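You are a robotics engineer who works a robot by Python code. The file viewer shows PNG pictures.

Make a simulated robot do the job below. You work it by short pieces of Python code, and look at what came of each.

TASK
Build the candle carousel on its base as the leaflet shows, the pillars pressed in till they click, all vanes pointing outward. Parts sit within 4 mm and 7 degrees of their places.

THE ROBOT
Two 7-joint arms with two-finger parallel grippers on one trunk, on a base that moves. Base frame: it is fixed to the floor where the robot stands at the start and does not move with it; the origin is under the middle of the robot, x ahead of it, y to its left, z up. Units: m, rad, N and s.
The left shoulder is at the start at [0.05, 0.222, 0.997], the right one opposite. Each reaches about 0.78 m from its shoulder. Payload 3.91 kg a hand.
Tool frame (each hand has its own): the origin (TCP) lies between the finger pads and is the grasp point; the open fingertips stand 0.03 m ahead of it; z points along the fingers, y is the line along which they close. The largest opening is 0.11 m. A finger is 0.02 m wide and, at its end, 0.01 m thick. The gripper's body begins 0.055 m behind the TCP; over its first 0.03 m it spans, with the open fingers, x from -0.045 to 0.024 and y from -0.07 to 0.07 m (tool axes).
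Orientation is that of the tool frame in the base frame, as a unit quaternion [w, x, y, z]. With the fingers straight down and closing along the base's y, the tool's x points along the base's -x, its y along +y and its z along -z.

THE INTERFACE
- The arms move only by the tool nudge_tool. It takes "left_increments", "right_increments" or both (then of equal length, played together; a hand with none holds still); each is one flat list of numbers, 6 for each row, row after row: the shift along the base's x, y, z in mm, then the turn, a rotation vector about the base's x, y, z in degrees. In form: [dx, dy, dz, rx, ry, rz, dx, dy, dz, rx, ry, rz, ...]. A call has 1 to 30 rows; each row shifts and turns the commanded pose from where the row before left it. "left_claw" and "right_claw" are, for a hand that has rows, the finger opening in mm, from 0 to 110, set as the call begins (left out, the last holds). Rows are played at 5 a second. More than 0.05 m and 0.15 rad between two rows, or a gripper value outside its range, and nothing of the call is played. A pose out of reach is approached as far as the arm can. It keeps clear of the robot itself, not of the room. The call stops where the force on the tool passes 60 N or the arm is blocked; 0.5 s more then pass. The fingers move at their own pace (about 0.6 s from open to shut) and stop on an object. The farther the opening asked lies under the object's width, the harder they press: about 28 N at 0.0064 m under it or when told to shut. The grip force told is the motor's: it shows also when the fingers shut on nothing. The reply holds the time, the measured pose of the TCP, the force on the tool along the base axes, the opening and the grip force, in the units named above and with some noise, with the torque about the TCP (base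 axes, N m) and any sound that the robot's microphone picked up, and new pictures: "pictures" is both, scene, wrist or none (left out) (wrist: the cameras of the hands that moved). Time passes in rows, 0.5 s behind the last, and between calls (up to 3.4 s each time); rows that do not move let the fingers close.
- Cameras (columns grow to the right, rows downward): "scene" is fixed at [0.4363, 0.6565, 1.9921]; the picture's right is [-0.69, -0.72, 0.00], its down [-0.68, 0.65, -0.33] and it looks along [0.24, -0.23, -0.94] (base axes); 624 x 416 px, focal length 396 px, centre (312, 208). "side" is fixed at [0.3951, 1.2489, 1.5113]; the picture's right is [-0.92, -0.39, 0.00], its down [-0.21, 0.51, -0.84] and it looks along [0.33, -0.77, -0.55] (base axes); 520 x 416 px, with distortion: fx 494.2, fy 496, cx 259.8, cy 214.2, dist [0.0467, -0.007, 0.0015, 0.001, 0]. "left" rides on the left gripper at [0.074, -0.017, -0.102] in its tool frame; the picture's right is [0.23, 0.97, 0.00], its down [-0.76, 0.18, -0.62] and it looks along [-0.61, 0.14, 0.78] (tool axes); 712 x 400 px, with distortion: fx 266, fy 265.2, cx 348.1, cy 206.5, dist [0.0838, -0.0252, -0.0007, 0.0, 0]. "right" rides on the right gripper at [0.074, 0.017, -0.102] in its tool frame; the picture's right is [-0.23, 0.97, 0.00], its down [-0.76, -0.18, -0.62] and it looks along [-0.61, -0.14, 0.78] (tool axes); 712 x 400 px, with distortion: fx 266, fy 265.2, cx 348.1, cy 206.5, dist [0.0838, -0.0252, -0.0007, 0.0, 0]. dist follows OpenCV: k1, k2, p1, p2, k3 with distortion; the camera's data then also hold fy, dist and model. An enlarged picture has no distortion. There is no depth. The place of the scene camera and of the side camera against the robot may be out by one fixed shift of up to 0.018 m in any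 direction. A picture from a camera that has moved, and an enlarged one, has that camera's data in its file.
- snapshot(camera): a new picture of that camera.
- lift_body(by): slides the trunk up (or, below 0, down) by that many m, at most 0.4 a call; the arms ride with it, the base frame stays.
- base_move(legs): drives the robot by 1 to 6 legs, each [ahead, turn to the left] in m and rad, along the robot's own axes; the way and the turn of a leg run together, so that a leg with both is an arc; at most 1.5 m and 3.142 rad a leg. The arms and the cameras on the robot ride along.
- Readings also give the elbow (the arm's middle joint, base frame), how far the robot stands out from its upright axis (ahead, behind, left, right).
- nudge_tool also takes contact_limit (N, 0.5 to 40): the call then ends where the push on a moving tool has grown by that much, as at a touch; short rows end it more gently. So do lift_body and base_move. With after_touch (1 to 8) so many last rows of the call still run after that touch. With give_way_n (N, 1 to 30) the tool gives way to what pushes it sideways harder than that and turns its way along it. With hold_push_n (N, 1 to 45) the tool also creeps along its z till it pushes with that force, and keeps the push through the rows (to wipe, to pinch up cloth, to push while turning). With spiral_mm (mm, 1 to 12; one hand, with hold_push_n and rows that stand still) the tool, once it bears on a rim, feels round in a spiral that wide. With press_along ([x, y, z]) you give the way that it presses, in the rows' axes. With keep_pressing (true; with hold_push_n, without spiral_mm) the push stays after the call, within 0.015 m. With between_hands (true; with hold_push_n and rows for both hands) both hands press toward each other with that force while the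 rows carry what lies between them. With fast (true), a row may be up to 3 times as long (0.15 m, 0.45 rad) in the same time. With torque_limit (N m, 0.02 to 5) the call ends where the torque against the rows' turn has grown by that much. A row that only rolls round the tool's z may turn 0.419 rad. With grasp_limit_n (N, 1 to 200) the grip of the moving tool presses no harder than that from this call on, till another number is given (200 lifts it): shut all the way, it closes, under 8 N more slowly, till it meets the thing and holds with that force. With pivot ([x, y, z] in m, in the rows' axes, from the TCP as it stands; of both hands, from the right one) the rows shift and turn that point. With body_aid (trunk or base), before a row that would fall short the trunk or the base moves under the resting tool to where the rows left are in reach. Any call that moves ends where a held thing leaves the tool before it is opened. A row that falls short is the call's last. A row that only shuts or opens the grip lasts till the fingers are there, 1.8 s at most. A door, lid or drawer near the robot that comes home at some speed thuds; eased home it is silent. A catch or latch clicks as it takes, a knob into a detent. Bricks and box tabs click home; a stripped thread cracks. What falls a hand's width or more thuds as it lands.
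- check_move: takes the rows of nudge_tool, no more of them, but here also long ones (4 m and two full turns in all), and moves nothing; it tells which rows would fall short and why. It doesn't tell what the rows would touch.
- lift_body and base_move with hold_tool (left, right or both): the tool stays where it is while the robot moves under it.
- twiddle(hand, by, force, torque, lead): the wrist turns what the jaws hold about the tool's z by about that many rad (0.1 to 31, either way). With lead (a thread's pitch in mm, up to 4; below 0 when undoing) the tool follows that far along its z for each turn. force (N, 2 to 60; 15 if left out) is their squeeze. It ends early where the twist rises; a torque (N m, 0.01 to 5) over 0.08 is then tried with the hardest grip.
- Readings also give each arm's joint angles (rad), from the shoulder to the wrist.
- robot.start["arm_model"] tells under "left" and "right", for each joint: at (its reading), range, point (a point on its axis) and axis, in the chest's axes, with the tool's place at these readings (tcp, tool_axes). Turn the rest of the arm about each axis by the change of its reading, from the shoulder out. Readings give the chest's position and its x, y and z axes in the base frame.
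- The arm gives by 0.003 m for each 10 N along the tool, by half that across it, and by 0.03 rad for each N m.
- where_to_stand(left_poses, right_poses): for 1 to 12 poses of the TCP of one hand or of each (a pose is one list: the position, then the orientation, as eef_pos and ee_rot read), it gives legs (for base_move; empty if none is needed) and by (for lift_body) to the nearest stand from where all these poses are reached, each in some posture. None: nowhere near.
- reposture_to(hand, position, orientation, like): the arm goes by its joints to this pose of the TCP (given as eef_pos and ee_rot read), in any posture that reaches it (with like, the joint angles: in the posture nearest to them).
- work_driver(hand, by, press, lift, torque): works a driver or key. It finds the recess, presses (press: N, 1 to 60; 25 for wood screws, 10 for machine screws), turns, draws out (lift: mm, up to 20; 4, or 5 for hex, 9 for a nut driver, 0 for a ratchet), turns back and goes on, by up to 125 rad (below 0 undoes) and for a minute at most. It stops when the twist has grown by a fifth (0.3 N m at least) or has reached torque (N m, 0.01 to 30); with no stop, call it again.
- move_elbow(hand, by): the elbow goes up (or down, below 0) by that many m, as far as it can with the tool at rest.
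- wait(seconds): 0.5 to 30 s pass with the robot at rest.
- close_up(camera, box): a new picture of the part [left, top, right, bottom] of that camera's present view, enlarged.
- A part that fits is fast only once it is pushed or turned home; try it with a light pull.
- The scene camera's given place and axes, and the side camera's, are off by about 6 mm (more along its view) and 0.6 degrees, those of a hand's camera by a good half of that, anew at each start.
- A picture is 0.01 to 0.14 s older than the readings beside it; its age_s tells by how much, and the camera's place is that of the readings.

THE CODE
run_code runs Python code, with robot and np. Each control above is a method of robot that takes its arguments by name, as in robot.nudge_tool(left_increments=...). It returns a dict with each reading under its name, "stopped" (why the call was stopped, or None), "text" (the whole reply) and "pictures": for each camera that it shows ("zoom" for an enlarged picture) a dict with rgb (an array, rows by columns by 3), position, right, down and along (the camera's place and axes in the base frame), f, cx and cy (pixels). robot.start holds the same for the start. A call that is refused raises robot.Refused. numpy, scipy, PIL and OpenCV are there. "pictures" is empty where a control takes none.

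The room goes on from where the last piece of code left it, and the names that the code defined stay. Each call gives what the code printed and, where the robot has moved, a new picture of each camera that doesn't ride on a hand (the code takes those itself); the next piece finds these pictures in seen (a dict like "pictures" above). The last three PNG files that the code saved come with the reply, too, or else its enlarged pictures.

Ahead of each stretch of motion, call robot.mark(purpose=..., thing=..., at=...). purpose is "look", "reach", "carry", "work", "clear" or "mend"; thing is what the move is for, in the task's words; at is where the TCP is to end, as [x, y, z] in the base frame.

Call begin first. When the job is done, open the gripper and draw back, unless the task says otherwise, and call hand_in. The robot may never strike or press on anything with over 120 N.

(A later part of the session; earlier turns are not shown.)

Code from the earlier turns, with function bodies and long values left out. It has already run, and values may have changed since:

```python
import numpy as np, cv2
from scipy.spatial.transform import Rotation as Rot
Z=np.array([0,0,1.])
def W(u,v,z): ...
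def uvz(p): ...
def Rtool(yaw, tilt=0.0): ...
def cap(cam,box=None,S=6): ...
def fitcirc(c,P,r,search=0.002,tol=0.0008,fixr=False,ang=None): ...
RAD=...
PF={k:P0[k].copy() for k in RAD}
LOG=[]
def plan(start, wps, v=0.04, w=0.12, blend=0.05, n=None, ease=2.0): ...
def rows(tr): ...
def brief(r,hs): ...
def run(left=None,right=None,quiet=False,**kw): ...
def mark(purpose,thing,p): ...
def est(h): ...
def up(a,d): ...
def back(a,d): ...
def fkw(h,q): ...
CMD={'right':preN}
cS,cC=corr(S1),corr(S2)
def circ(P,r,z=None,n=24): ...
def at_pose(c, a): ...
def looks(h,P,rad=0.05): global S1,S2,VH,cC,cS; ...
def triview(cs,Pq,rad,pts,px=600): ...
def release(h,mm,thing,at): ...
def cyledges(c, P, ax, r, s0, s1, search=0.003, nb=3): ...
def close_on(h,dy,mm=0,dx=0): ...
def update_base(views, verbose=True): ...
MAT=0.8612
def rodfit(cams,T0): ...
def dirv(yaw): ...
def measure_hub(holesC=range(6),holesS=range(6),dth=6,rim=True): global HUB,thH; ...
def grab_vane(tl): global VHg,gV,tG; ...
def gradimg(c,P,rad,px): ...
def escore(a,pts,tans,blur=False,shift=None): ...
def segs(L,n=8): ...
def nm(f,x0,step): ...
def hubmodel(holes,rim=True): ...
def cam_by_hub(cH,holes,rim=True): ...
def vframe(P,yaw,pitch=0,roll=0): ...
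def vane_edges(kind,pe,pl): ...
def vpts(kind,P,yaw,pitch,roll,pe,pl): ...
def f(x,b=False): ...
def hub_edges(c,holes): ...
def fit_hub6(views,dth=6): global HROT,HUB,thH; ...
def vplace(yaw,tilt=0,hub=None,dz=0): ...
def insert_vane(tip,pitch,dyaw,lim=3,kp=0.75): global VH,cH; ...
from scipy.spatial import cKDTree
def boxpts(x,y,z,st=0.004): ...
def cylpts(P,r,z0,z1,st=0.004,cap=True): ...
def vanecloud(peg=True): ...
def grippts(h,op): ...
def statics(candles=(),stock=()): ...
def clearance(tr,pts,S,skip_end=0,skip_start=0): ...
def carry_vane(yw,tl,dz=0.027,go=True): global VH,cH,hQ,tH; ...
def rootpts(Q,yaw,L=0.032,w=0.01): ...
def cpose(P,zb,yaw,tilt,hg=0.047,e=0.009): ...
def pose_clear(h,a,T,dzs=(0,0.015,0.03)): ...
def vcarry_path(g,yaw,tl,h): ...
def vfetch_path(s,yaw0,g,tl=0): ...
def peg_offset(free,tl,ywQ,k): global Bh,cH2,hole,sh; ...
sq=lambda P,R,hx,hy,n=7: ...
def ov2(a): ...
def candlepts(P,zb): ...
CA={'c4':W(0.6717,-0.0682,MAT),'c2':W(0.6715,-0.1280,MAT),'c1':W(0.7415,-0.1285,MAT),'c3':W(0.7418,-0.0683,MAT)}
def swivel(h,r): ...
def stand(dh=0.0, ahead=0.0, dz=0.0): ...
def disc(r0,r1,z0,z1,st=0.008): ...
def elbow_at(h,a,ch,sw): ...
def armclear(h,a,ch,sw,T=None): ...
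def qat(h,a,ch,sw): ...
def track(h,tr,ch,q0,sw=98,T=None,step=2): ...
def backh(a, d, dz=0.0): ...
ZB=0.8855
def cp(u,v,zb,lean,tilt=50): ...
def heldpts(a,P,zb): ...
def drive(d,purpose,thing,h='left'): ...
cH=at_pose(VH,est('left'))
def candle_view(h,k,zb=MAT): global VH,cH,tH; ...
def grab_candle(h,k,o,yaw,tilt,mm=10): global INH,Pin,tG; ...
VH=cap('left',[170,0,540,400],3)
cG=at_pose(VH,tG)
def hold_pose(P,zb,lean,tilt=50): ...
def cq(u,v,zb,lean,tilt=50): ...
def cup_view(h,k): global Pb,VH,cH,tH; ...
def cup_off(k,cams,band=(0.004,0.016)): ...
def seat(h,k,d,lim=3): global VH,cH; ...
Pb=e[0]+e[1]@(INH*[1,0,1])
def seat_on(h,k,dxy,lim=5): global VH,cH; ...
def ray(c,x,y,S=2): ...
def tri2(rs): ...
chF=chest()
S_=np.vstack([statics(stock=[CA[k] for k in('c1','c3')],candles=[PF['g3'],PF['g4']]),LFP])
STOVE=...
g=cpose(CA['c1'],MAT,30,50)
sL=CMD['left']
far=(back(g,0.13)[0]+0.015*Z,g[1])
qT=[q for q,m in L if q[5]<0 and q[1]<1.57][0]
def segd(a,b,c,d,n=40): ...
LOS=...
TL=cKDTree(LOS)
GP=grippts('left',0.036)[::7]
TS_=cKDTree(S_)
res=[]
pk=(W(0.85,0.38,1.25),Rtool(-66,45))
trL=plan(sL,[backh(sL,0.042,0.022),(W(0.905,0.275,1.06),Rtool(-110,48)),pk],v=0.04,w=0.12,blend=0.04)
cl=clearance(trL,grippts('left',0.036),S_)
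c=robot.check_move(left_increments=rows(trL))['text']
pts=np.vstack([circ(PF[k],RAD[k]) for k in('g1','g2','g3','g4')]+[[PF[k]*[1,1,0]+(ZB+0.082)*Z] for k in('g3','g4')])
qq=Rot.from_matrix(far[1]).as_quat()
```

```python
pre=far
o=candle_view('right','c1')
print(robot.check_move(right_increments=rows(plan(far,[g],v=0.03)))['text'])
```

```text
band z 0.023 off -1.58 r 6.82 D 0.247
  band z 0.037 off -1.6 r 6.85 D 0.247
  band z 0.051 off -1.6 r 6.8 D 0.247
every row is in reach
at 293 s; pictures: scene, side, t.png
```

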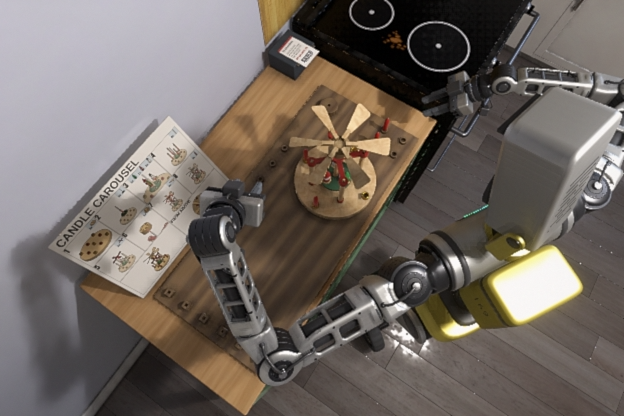

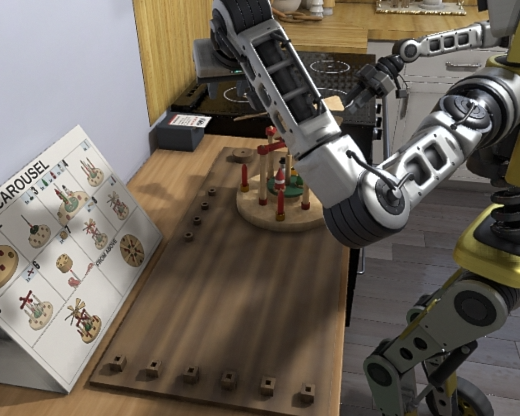

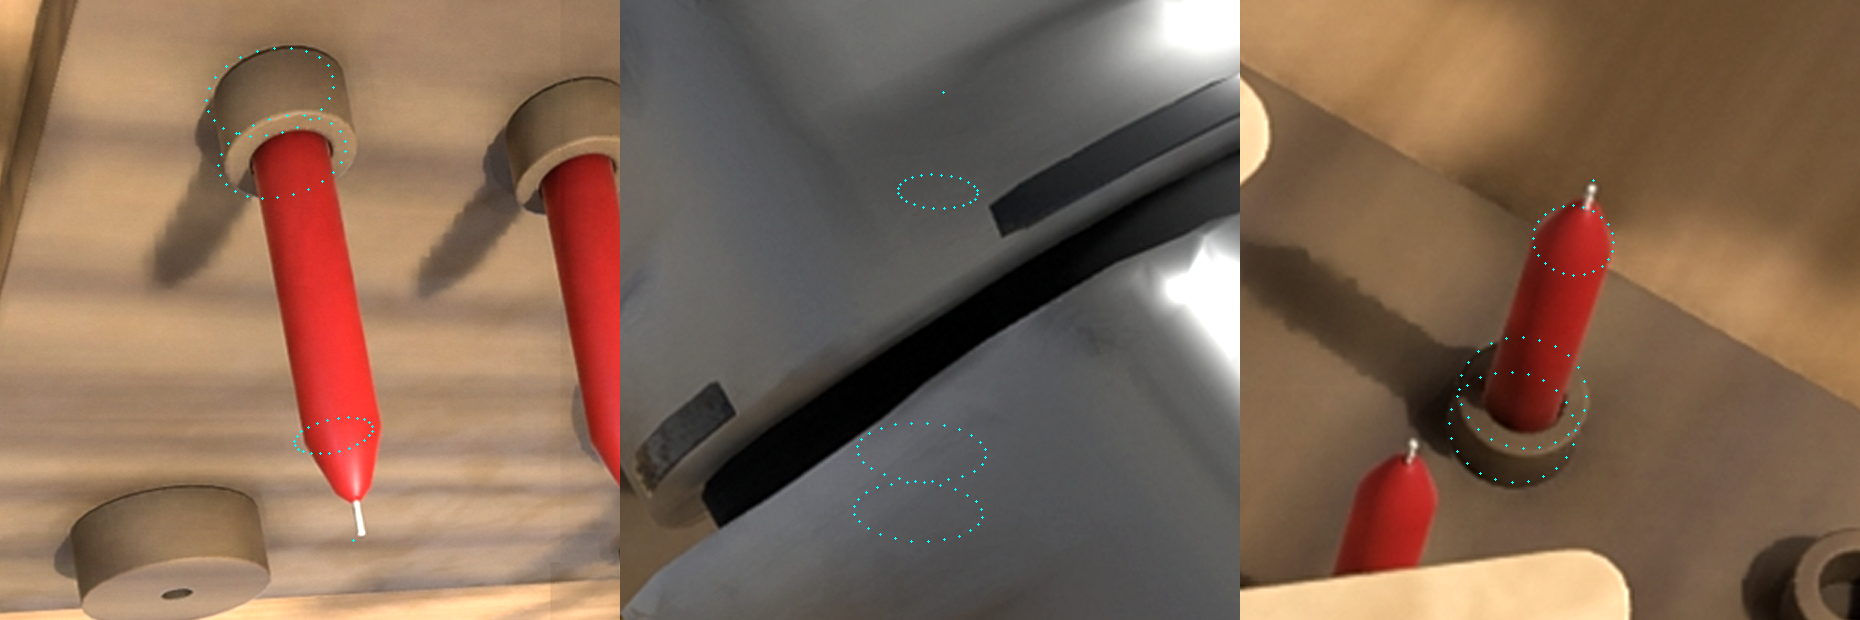

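```python
Pin=CA['c1']+o[1][4]*(-0.0011);g=cpose(Pin,MAT,30,50)
mark('reach','candle',g[0])
r=run(right=plan(far,[back(g,0.04),g],v=0.028,ease=2));CMD['right']=g
def centre_check(h,P):
    global VH,cG,tG
    VH=cap(h,[170,0,540,400],3);e=est(h);tG=(0.7*e[0]+0.3*CMD[h][0],e[1]);cG=at_pose(VH,tG)
    o=cyledges(cG,P,Z,0.007,0.016,0.058,search=0.003,nb=3)
    for Q,hw,off,D,e_ in o: print('  band z',round(Q[2]-MAT,3),'off',round(off*1000,2),'r',round(hw*1000,2),'in hand',np.round(tG[1].T@(Q-tG[0])*1000,2))
    looks(None,P+0.04*Z,0.06)
    f=np.array([tG[0]+tG[1]@np.array([0.01,s*LOG[-1][h+'_grip_width']/2,z]) for s in(1,-1) for z in np.linspace(0,0.03,7)])
    pts=np.vstack([circ(P,0.007,MAT+0.063),circ(P,0.0115,MAT+0.012),circ(P,0.0115,MAT),[P+0.082*Z],f])
    triview((cG,cC),P+0.04*Z,0.055,pts,800);return o
o=centre_check('right',Pin)
```

```text
right cam-tcp [ 0.7286 -0.1346  0.9219] (np.float64(30.18), np.float64(50.08), np.float64(-0.04)) read [ 0.7271 -0.1344  0.9208] F [-0.1  0.2  0. ] T [-0.05  0.    0.02] w 0.0364 g 0.1 q [1.452, 0.735, -1.874, 1.712, 1.536, -0.333, -0.14] elb [ 0.3524 -0.3112  1.1503]
t 294.7 chest z 1.1824 ["right joints allow a turn about the tool's z of: [3.142, -2.793]", 'stops so far: 1']
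  band z 0.023 off -0.9 r 6.89 in hand [18.85  0.47 35.63]
  band z 0.037 off -0.95 r 6.89 in hand [ 8.11  0.52 26.65]
  band z 0.051 off -0.98 r 6.87 in hand [-2.63  0.53 17.67]
at 295 s; pictures: scene, side, t.png
```

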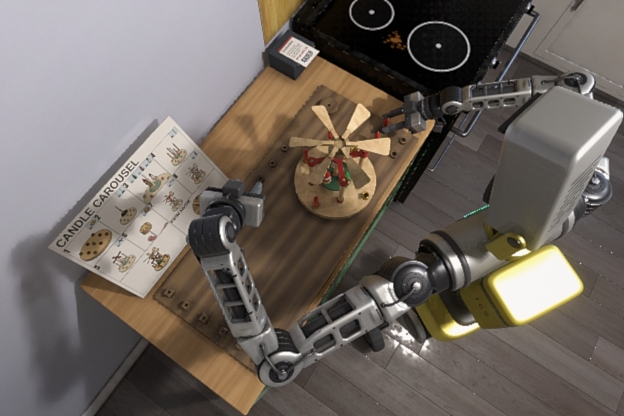

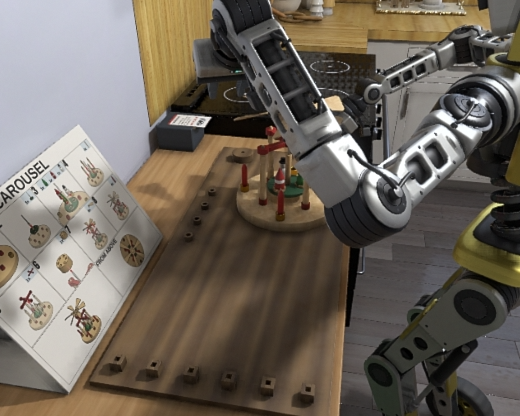

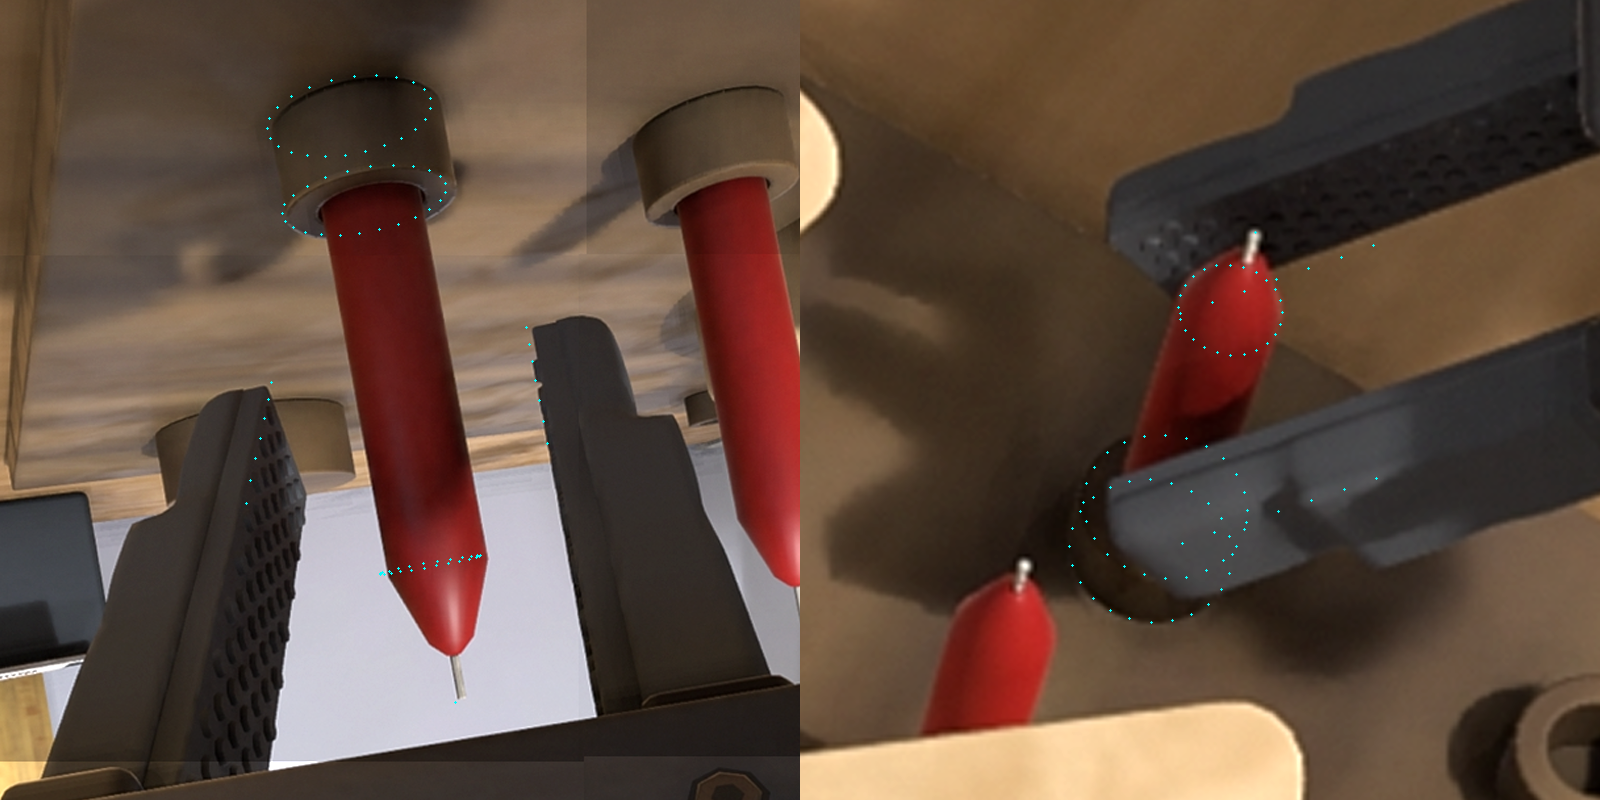

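```python
Pin=Pin+o[1][4]*o[1][2];INH=tG[1].T@(Pin-tG[0]);print(INH*1000)
r=close_on('right',0.0005,10);assert 0.011<r['right_grip_width']<0.0145
s=CMD['right'];s1=up(s,0.021);hv=hold_pose(PF['g2'],0.9080,-145)
wp=[cq(0.705,-0.11,0.912,-150),cq(0.66,0.02,0.92,-148),cq(0.668,0.10,0.918,-145),hv]
tr=plan(s,[s1],n=3,ease=1)[:-1]+plan(s1,wp,v=0.034,w=0.11,ease=1.8)
hp_=heldpts(tG,Pin,MAT);S3=np.vstack([statics(stock=[CA['c3']],candles=[PF['g3'],PF['g4']]),STOVE])
c1_,c2_=clearance(tr+[up(hv,-0.024)]*2,grippts('right',0.014),S3),clearance(tr,hp_,S3);print(len(tr),c1_,c2_)
c=robot.check_move(right_increments=rows(tr+[up(hv,-0.026)]))['text'];print(c)
assert 'every row' in c and c1_[1]>15 and c2_[1]>5
mark('carry','candle',up(hv,-0.022)[0])
r=run(right=tr);CMD['right']=hv
cup_view('right','g2')
```

```text
[36.4914  0.5397 50.3945]
right cam-tcp [ 0.7284 -0.1344  0.9214] (np.float64(30.04), np.float64(50.22), np.float64(0.02)) read [ 0.7268 -0.1347  0.9217] F [1.1 0.7 0.6] T [ 0.03 -0.03  0.01] w 0.0133 g 12.5 q [1.452, 0.737, -1.876, 1.717, 1.527, -0.332, -0.129] elb [ 0.3524 -0.3112  1.1503]
t 295.7 chest z 1.1824 ["right joints allow a turn about the tool's z of: [3.142, -2.793]", 'stops so far: 1']
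15 (array([30, 30, 30, 30, 27, 27, 34, 32, 46, 64, 52, 37, 34, 33, 33, 16]), 15.9) (array([40, 40, 41, 41, 40, 39, 35, 38, 56, 44, 37, 34, 22, 11]), 9.0)
every row is in reach
right cam-tcp [0.6615 0.1058 0.9672] (np.float64(35.08), np.float64(49.94), np.float64(0.02)) read [0.661  0.1068 0.9692] F [0.2 0.8 0.2] T [-0.    0.03  0.02] w 0.0133 g 12.7 q [1.304, 0.351, -1.686, 2.168, 0.593, -0.913, 0.92] elb [ 0.4459 -0.25    1.107 ]
t 298.9 chest z 1.1823 ["right joints allow a turn about the tool's z of: [3.142, -3.84]", 'stops so far: 1']
foot - cup by readings [0.8941 1.142  6.0745]
at 299 s; pictures: scene, side, t.png
```

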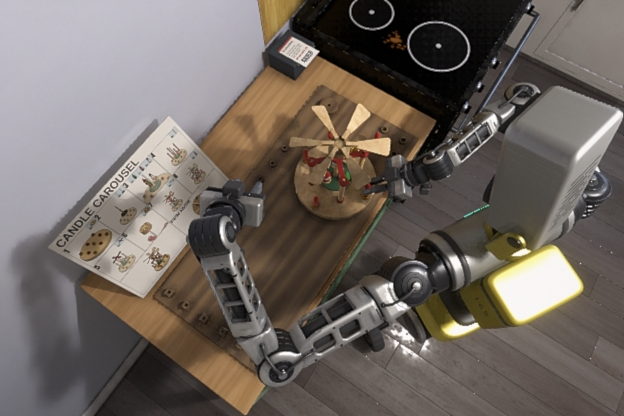

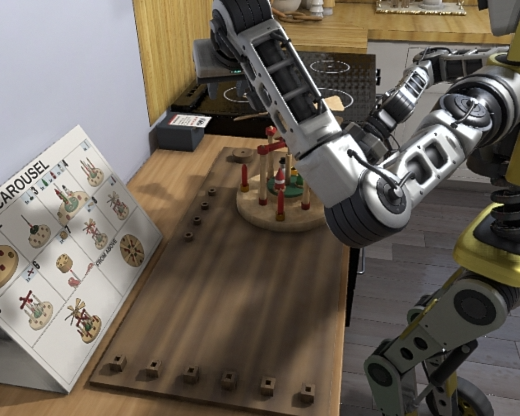

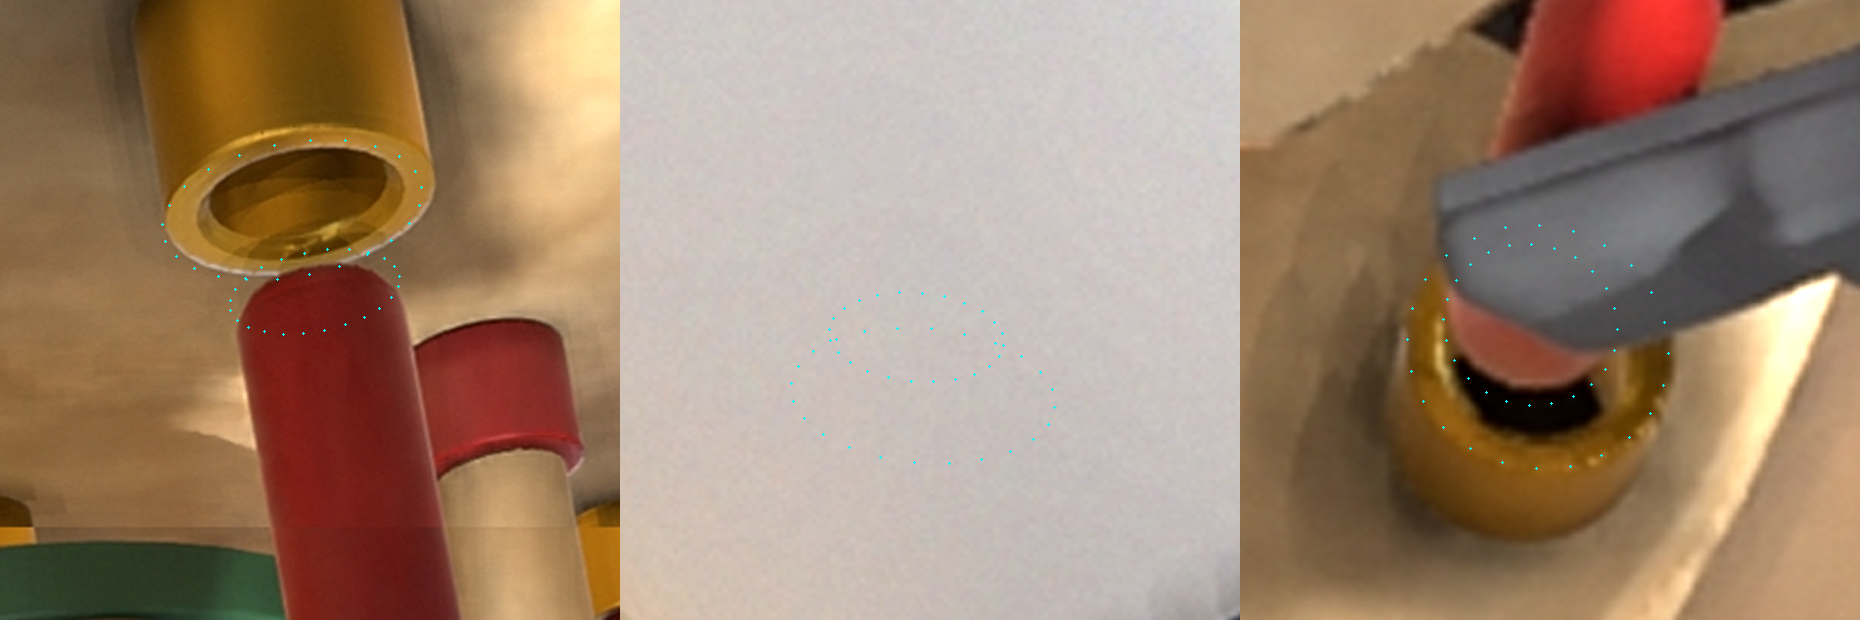

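```python
def cup_off2(k,views):
    A=[];b=[]
    for c,band,cb in views:
        C=PF[k]*[1,1,0]+ZB*Z
        Q1,h1,o1,D,e=cyledges(c,C,Z,0.0108,*cb,search=0.003,nb=1)[0]
        x=cyledges(c,np.array([C[0],C[1],Pb[2]]),Z,0.007,*band,search=0.004,nb=1)[0]
        print('  view e',np.round(uvz(e),2),'cup',round(o1*1000,2),round(h1*1000,2),'candle',round(x[2]*1000,2),round(x[1]*1000,2))
        A.append(e[:2]);b.append(x[2]-o1)
    prior=(Pb-PF[k])[:2];A=np.vstack([np.array(A)/0.00015,np.eye(2)/0.0012]);b=np.r_[np.array(b)/0.00015,prior/0.0012]
    d=np.r_[np.linalg.lstsq(A,b,rcond=None)[0],0];print('candle - cup',uvz(d)*1000);return d
d=cup_off2('g2',[(cH,(0.004,0.016),(0.004,0.014)),(cC,(0.052,0.062),(0.008,0.015))])
for c,az in((cH,-145),(cC,105)):
    Qc,rc,ec=fitcirc(c,PF['g2'],0.0106,search=0.003,ang=np.arange(az-100,az+100,4))
    Qf,rf,ef=fitcirc(c,Pb+(0.0 if c is cH else 0.001)*Z,0.0062 if c is cH else 0.0069,search=0.003,fixr=True,ang=np.arange(az-55,az+55,4));print('cup',uvz(Qc-PF['g2'])*1000,rc,'foot-cup',uvz(Qf-Qc)*1000,ef)
r=LOG[-1];print('fk-cmd',uvz(fkw('right',r['right_joint angles'])[0]-CMD['right'][0])*1000,'est-cmd',uvz(est('right')[0]-CMD['right'][0])*1000)
```

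```text
view e [ 0.46 -0.89  0.  ] cup -0.93 10.9 candle -0.75 6.89
  view e [-0.97 -0.23  0.  ] cup -0.13 10.47 candle -1.98 6.97
candle - cup [1.7243 0.7147 0.    ]
cup [0.868  1.4397 0.    ] 0.01059208778536529 foot-cup [1.4481 0.5689 6.0745] 7.982353878218332e-05
cup [-1.1888 -2.021   0.    ] 0.009747972336962719 foot-cup [2.5734 2.4623 7.0745] 7.173936746029959e-05
fk-cmd [ 1.4102  2.1769 -0.3594] est-cmd [ 1.3926  1.6329 -0.2105]
at 299 s; pictures: none, as the robot has not moved
```

```python
r=seat('right','g2',W(0.0011,0.0001,0),lim=4.5)
```

```text
right cam-tcp [0.6604 0.1051 0.9456] (np.float64(35.17), np.float64(50.03), np.float64(0.04)) read [0.6587 0.1049 0.945 ] F [0.2 1.1 0.9] T [-0.   -0.02  0.03] w 0.0133 g 12.5 q [1.243, 0.36, -1.714, 2.145, 0.52, -0.885, 0.913] elb [ 0.4368 -0.2474  1.0878]
t 301.8 chest z 1.1822 ["right joints allow a turn about the tool's z of: [3.142, -3.665]", 'stops so far: 1', "stopped in row 11 (right hand): the force on the tool changed by as much as was asked; the commanded pose now lies on the row's line, as far along as the tool got"]
went 22.9 of 22.3
at 302 s; pictures: scene, side, t.png
```

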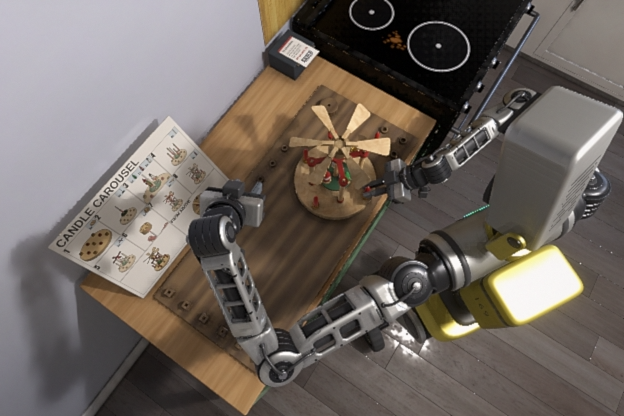

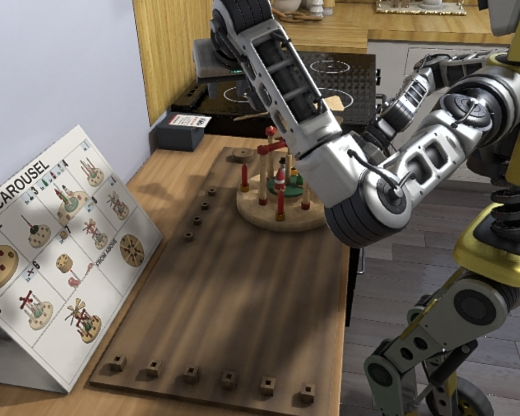

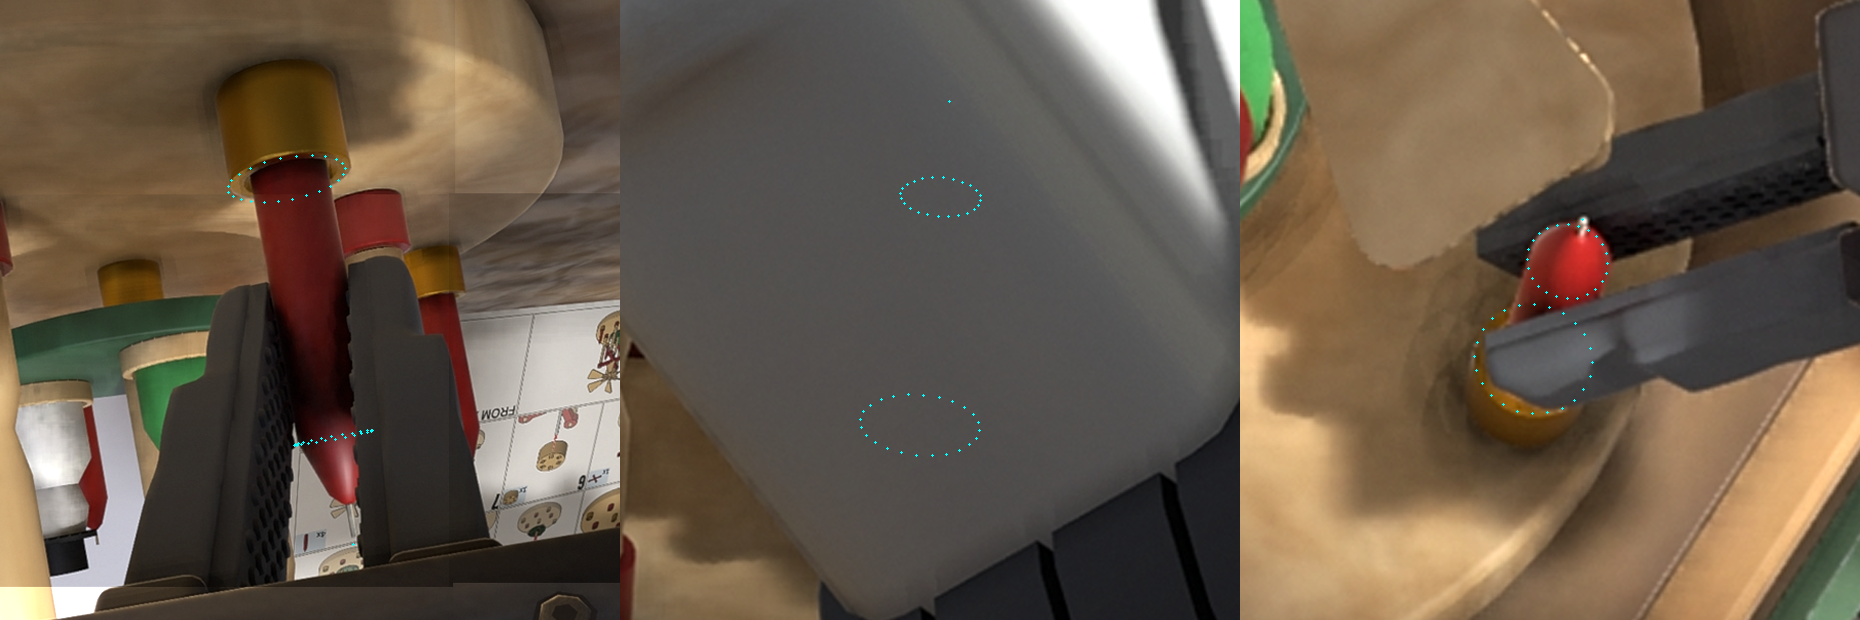

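```python
s=CMD['right'];Pin=CA['c3']+W(-0.0005,0.0012,0);g=cpose(Pin,MAT,43,50)
wp=[backh(s,0.042,0.018),backh(g,0.06,0.035),back(g,0.03),g]
wp[1]=(wp[1][0]+W(-0.01,0.01,0),wp[1][1])
tr=plan(s,wp,v=0.03,w=0.12,blend=0.03)
S3=np.vstack([statics(stock=[CA['c3']],candles=[PF['g3'],PF['g4'],PF['g2']]),STOVE])
cl=clearance(tr,grippts('right',0.036),S3);print(len(tr),cl)
c=robot.check_move(right_increments=rows(tr))['text'];print(c)
assert 'every row' in c and cl[1]>8
release('right',36,'candle',wp[0][0])
mark('reach','candle',g[0])
r=run(right=tr);CMD['right']=g
o=centre_check('right',Pin)
```

```text
14 (array([11, 11, 15, 26, 37, 56, 61, 43, 29, 33, 27, 11, 10]), 9.6)
every row is in reach
opened 0.0361 None
right cam-tcp [ 0.7308 -0.0798  0.9205] (np.float64(43.04), np.float64(49.92), np.float64(0.13)) read [ 0.7292 -0.0805  0.9221] F [ 0.4  0.  -0.7] T [ 0.    0.01 -0.02] w 0.0361 g 0.1 q [1.456, 0.627, -1.881, 1.672, 1.876, -0.377, -0.55] elb [ 0.3821 -0.3014  1.1481]
t 305.4 chest z 1.1827 ["right joints allow a turn about the tool's z of: [4.189, -2.443]", 'stops so far: 1']
  band z 0.023 off -0.08 r 6.82 in hand [17.55  1.08 36.79]
  band z 0.037 off -0.08 r 6.77 in hand [ 6.83  1.12 27.77]
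  band z 0.051 off -0.15 r 6.89 in hand [-3.89  1.22 18.77]
at 305 s; pictures: scene, side, t.png
```

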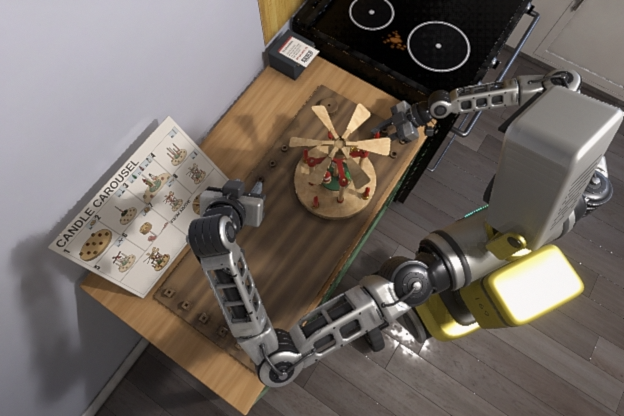

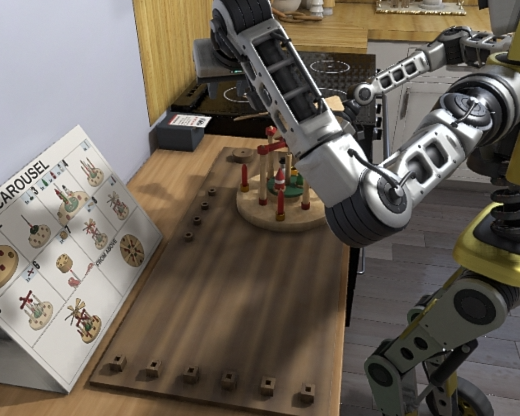

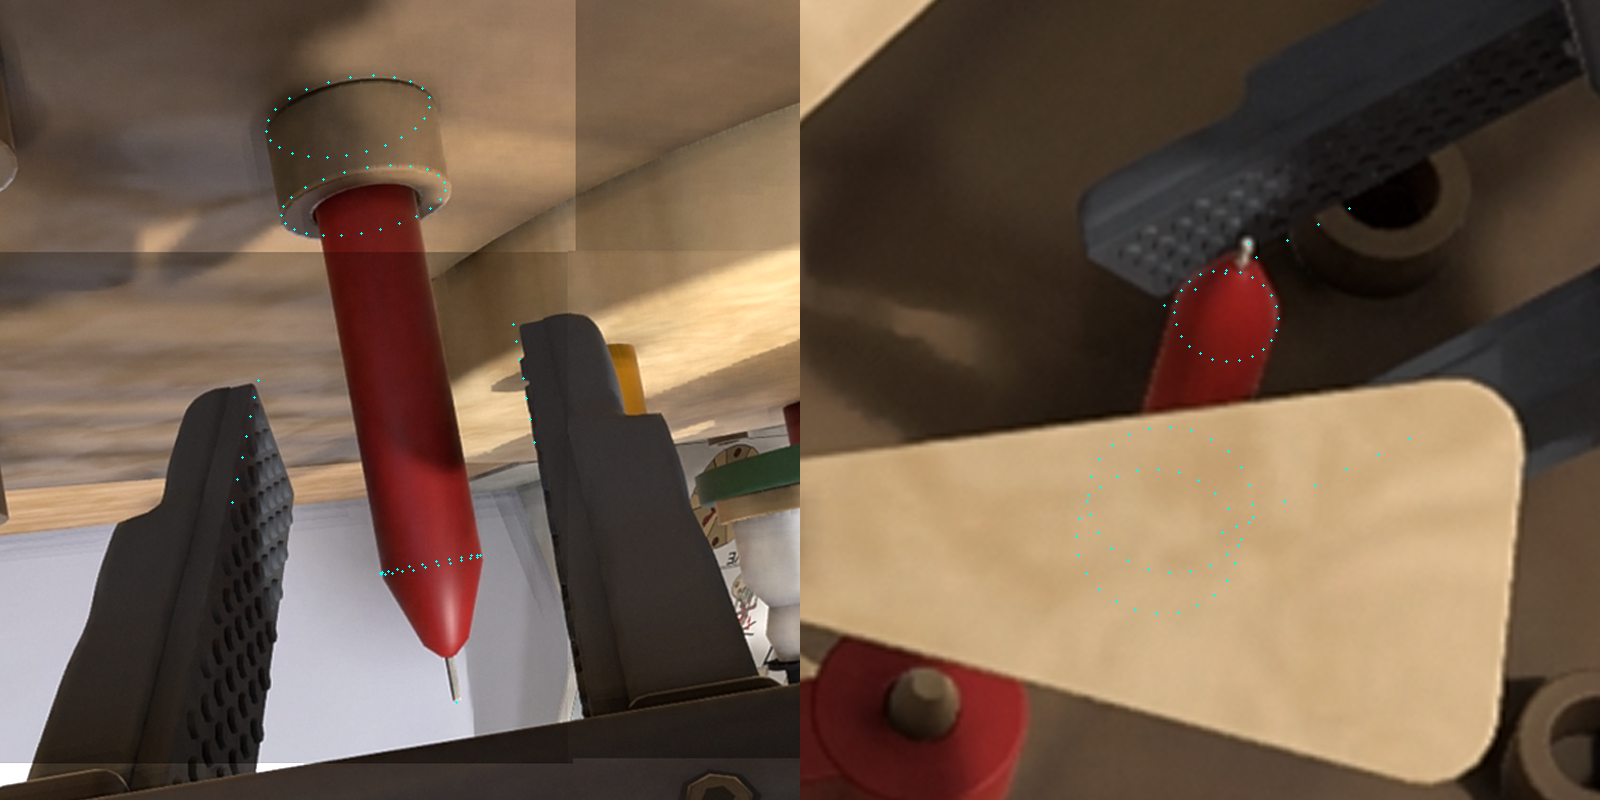

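```python
Pin=Pin+o[1][4]*o[1][2];INH=tG[1].T@(Pin-tG[0]);print(INH*1000)
r=close_on('right',0.0009,10);assert 0.011<r['right_grip_width']<0.0145
s=CMD['right'];s1=up(s,0.021);hv=hold_pose(PF['g1'],0.9080,-132)
wp=[cq(0.745,-0.06,0.912,-136),cq(0.772,-0.008,0.917,-132),hv]
tr=plan(s,[s1],n=3,ease=1)[:-1]+plan(s1,wp,v=0.024,w=0.11,ease=1.8)
hp_=heldpts(tG,Pin,MAT);S3=np.vstack([statics(candles=[PF['g3'],PF['g4'],PF['g2']]),STOVE])
c1_,c2_=clearance(tr+[up(hv,-0.024)]*2,grippts('right',0.014),S3),clearance(tr,hp_,S3);print(len(tr),c1_,c2_)
c=robot.check_move(right_increments=rows(tr+[up(hv,-0.026)]))['text'];print(c)
assert 'every row' in c and c1_[1]>14 and c2_[1]>5
mark('carry','candle',up(hv,-0.022)[0])
r=run(right=tr);CMD['right']=hv
cup_view('right','g1')
```

```text
[35.1446  1.0325 51.5957]
right cam-tcp [ 0.7302 -0.0785  0.9192] (np.float64(42.97), np.float64(50.11), np.float64(0.04)) read [ 0.7284 -0.0774  0.9216] F [-0.5 -0.5  1.2] T [-0.01  0.01  0.05] w 0.0132 g 12.7 q [1.457, 0.627, -1.887, 1.677, 1.871, -0.372, -0.543] elb [ 0.3852 -0.3007  1.1491]
t 306.3 chest z 1.1827 ["right joints allow a turn about the tool's z of: [4.189, -2.443]", 'stops so far: 1']
11 (array([44, 47, 53, 57, 59, 67, 65, 54, 46, 41, 38, 16]), 15.7) (array([49, 49, 49, 49, 48, 47, 41, 26, 15,  9]), 8.1)
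every row is in reach
right cam-tcp [ 0.7679 -0.0076  0.9673] (np.float64(47.89), np.float64(49.87), np.float64(0.1)) read [ 0.7669 -0.008   0.9681] F [-0.6  0.1  0.7] T [ 0.05 -0.   -0.01] w 0.0132 g 12.9 q [1.573, 0.415, -1.855, 1.616, 1.881, -0.445, -0.407] elb [ 0.4388 -0.2696  1.1732]
t 308.7 chest z 1.1762 ["right joints allow a turn about the tool's z of: [4.014, -2.618]", 'stops so far: 1']
foot - cup by readings [ 0.3212 -0.1133  6.0172]
at 309 s; pictures: scene, side, t.png
```

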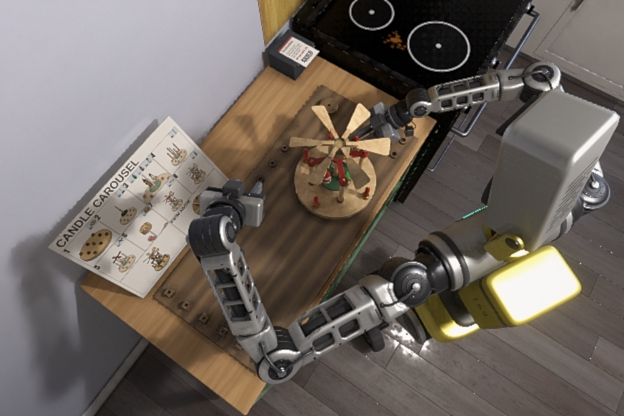

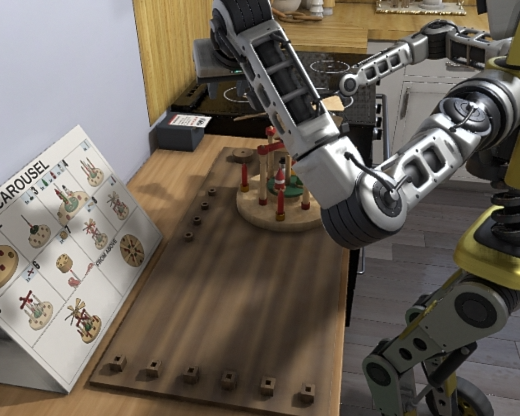

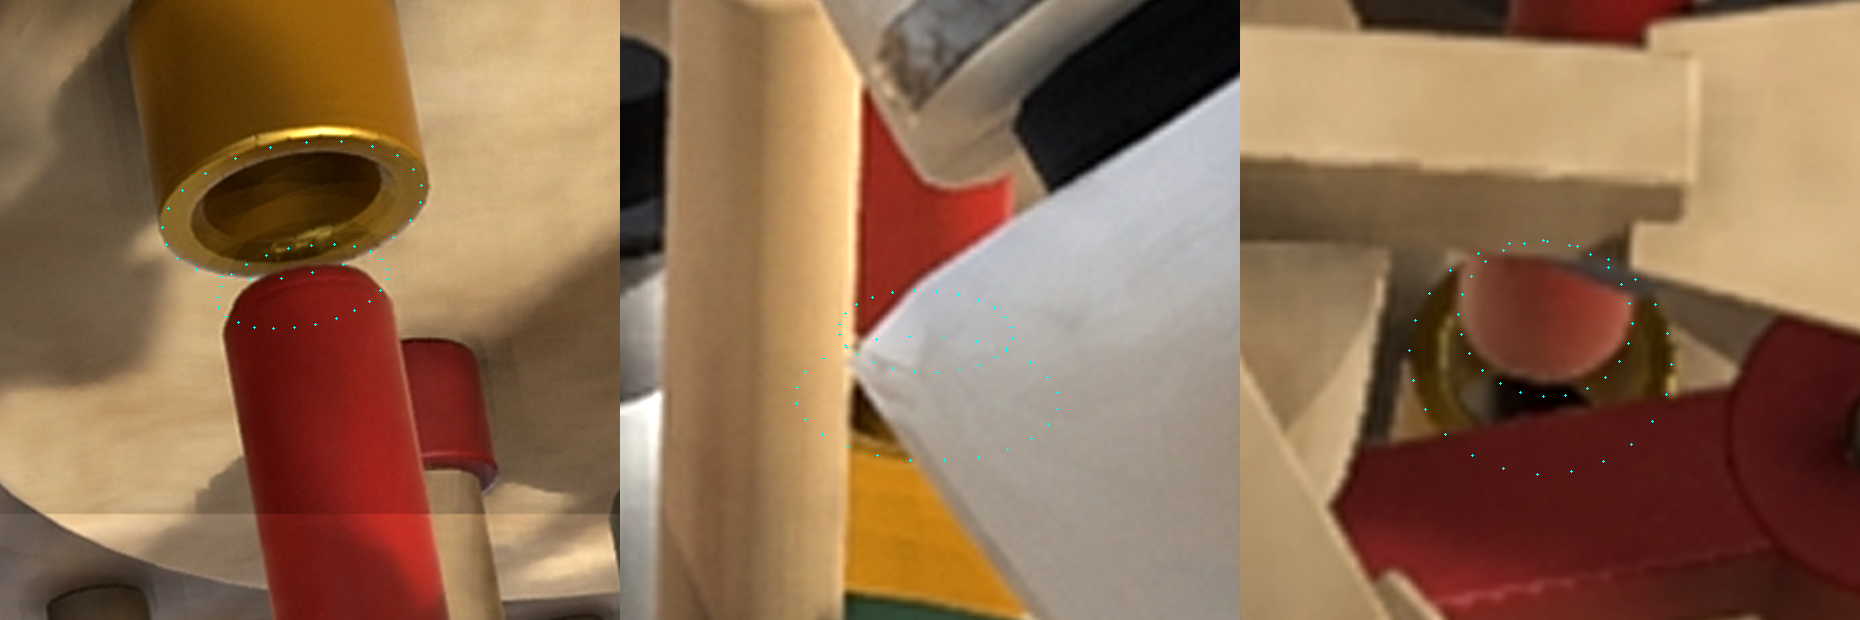

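```python
d=cup_off2('g1',[(cH,(0.004,0.016),(0.004,0.014)),(cC,(0.002,0.006),(0.0145,0.0165))])
r=LOG[-1];ec=est('right')[0]-CMD['right'][0];print('fk-cmd',uvz(fkw('right',r['right_joint angles'])[0]-CMD['right'][0])*1000,'est-cmd',uvz(ec)*1000)
```

```text
view e [ 0.65 -0.76  0.  ] cup -0.28 10.9 candle 0.27 6.97
  view e [-0.94 -0.35  0.  ] cup -2.18 11.12 candle -0.6 7.1
candle - cup [-1.0406 -1.6074  0.    ]
fk-cmd [-0.2412  0.6126 -0.0229] est-cmd [ 0.666  -0.089  -0.2893]
at 309 s; pictures: none, as the robot has not moved
```

```python
r=seat('right','g1',W(0.0006,-0.00005,0),lim=4.5)
```

```text
right cam-tcp [ 0.7672 -0.008   0.9585] (np.float64(47.86), np.float64(49.86), np.float64(0.02)) read [ 0.766  -0.0075  0.9576] F [ 0.  -0.4 -0.4] T [-0.01 -0.02 -0.03] w 0.0132 g 12.1 q [1.552, 0.414, -1.857, 1.609, 1.868, -0.436, -0.414] elb [ 0.4399 -0.2696  1.1681]
t 310.5 chest z 1.1762 ["right joints allow a turn about the tool's z of: [4.014, -2.618]", 'stops so far: 1', "stopped in row 7 (right hand): the force on the tool changed by as much as was asked; the commanded pose now lies on the row's line, as far along as the tool got"]
went 9.5 of 22.3
at 311 s; pictures: scene, side, t.png
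```

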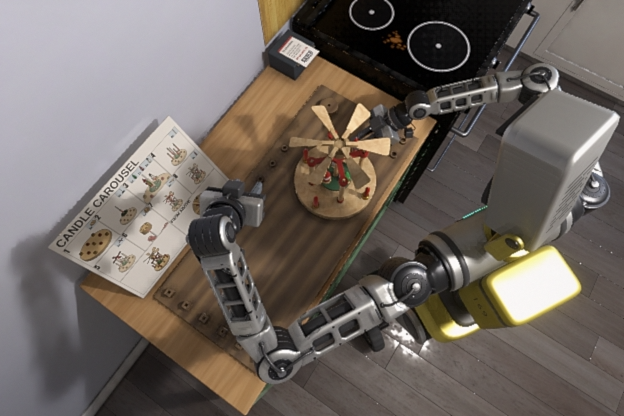

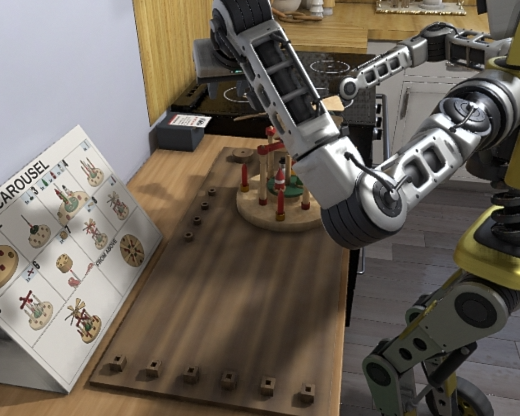

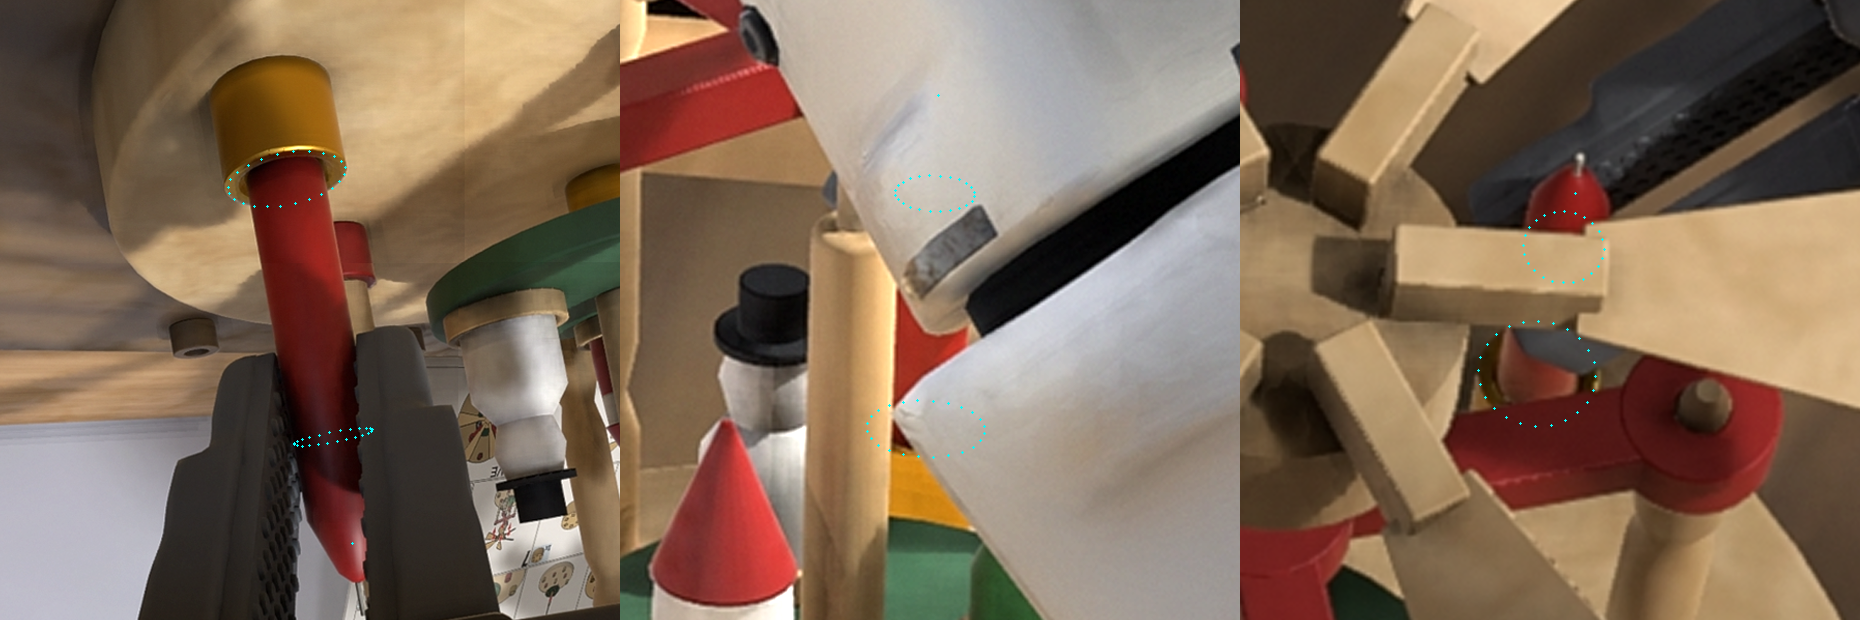

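```python
e=est('right');tH=e;Pb=e[0]+e[1]@(INH*[1,0,1]);print(uvz(Pb-PF['g1'])*1000)
d=cup_off2('g1',[(cH,(0.008,0.02),(0.004,0.014))])
triview((cH,cC),PF['g1']+0.001*Z,0.018,np.vstack([circ(PF['g1'],0.0108),circ(PF['g1'],0.007)]),900)
```

```text
[-0.1344 -0.3113 -3.5612]
  view e [ 0.65 -0.76  0.  ] cup 0.1 10.92 candle 0.15 6.99
candle - cup [-0.1974 -0.2381  0.    ]
at 311 s; pictures: t.png
```

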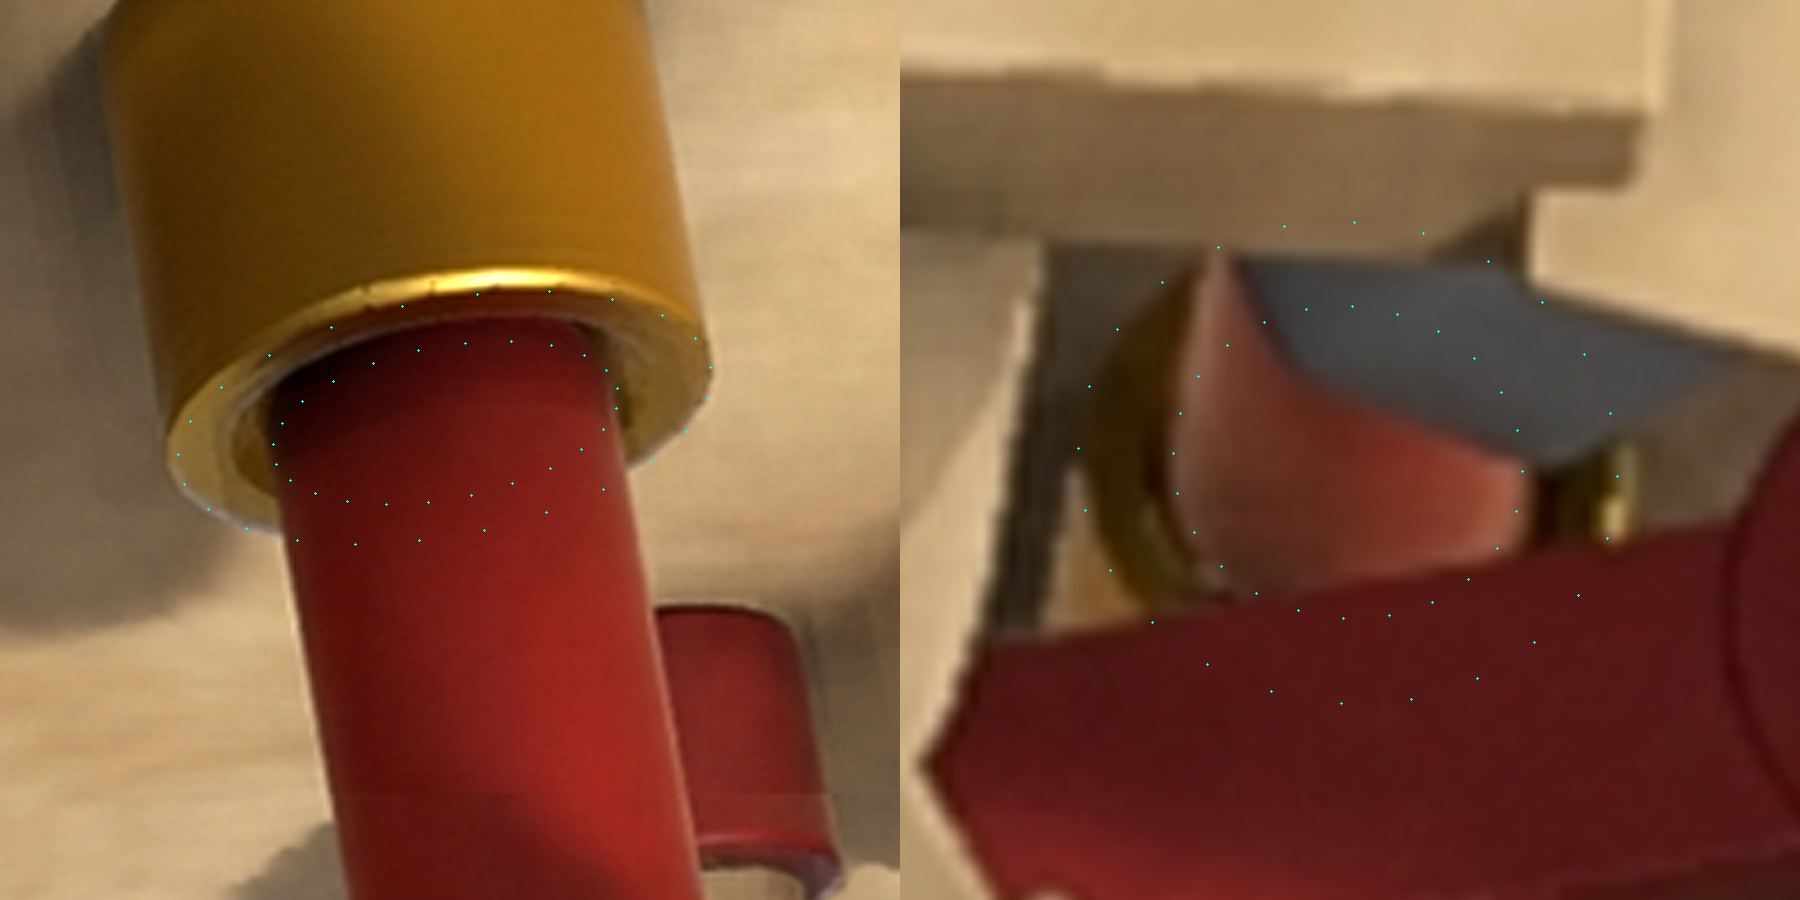

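```python
r=seat_on('right','g1',W(0,0.0001,0),lim=5)
```

```text
right cam-tcp [ 0.7673 -0.0069  0.945 ] (np.float64(47.99), np.float64(49.88), np.float64(0.12)) read [ 0.7664 -0.0071  0.9468] F [ 0.1 -0.6 -0.1] T [-0.01 -0.01  0.05] w 0.0132 g 12.5 q [1.518, 0.41, -1.859, 1.593, 1.854, -0.422, -0.428] elb [ 0.4411 -0.2668  1.1562]
t 312.9 chest z 1.1762 ["right joints allow a turn about the tool's z of: [4.189, -2.618]", 'stops so far: 1', "stopped in row 8 (right hand): the force on the tool changed by as much as was asked; the commanded pose now lies on the row's line, as far along as the tool got"]
went 12.6 of 12.7
at 313 s; pictures: scene, side, t.png
```

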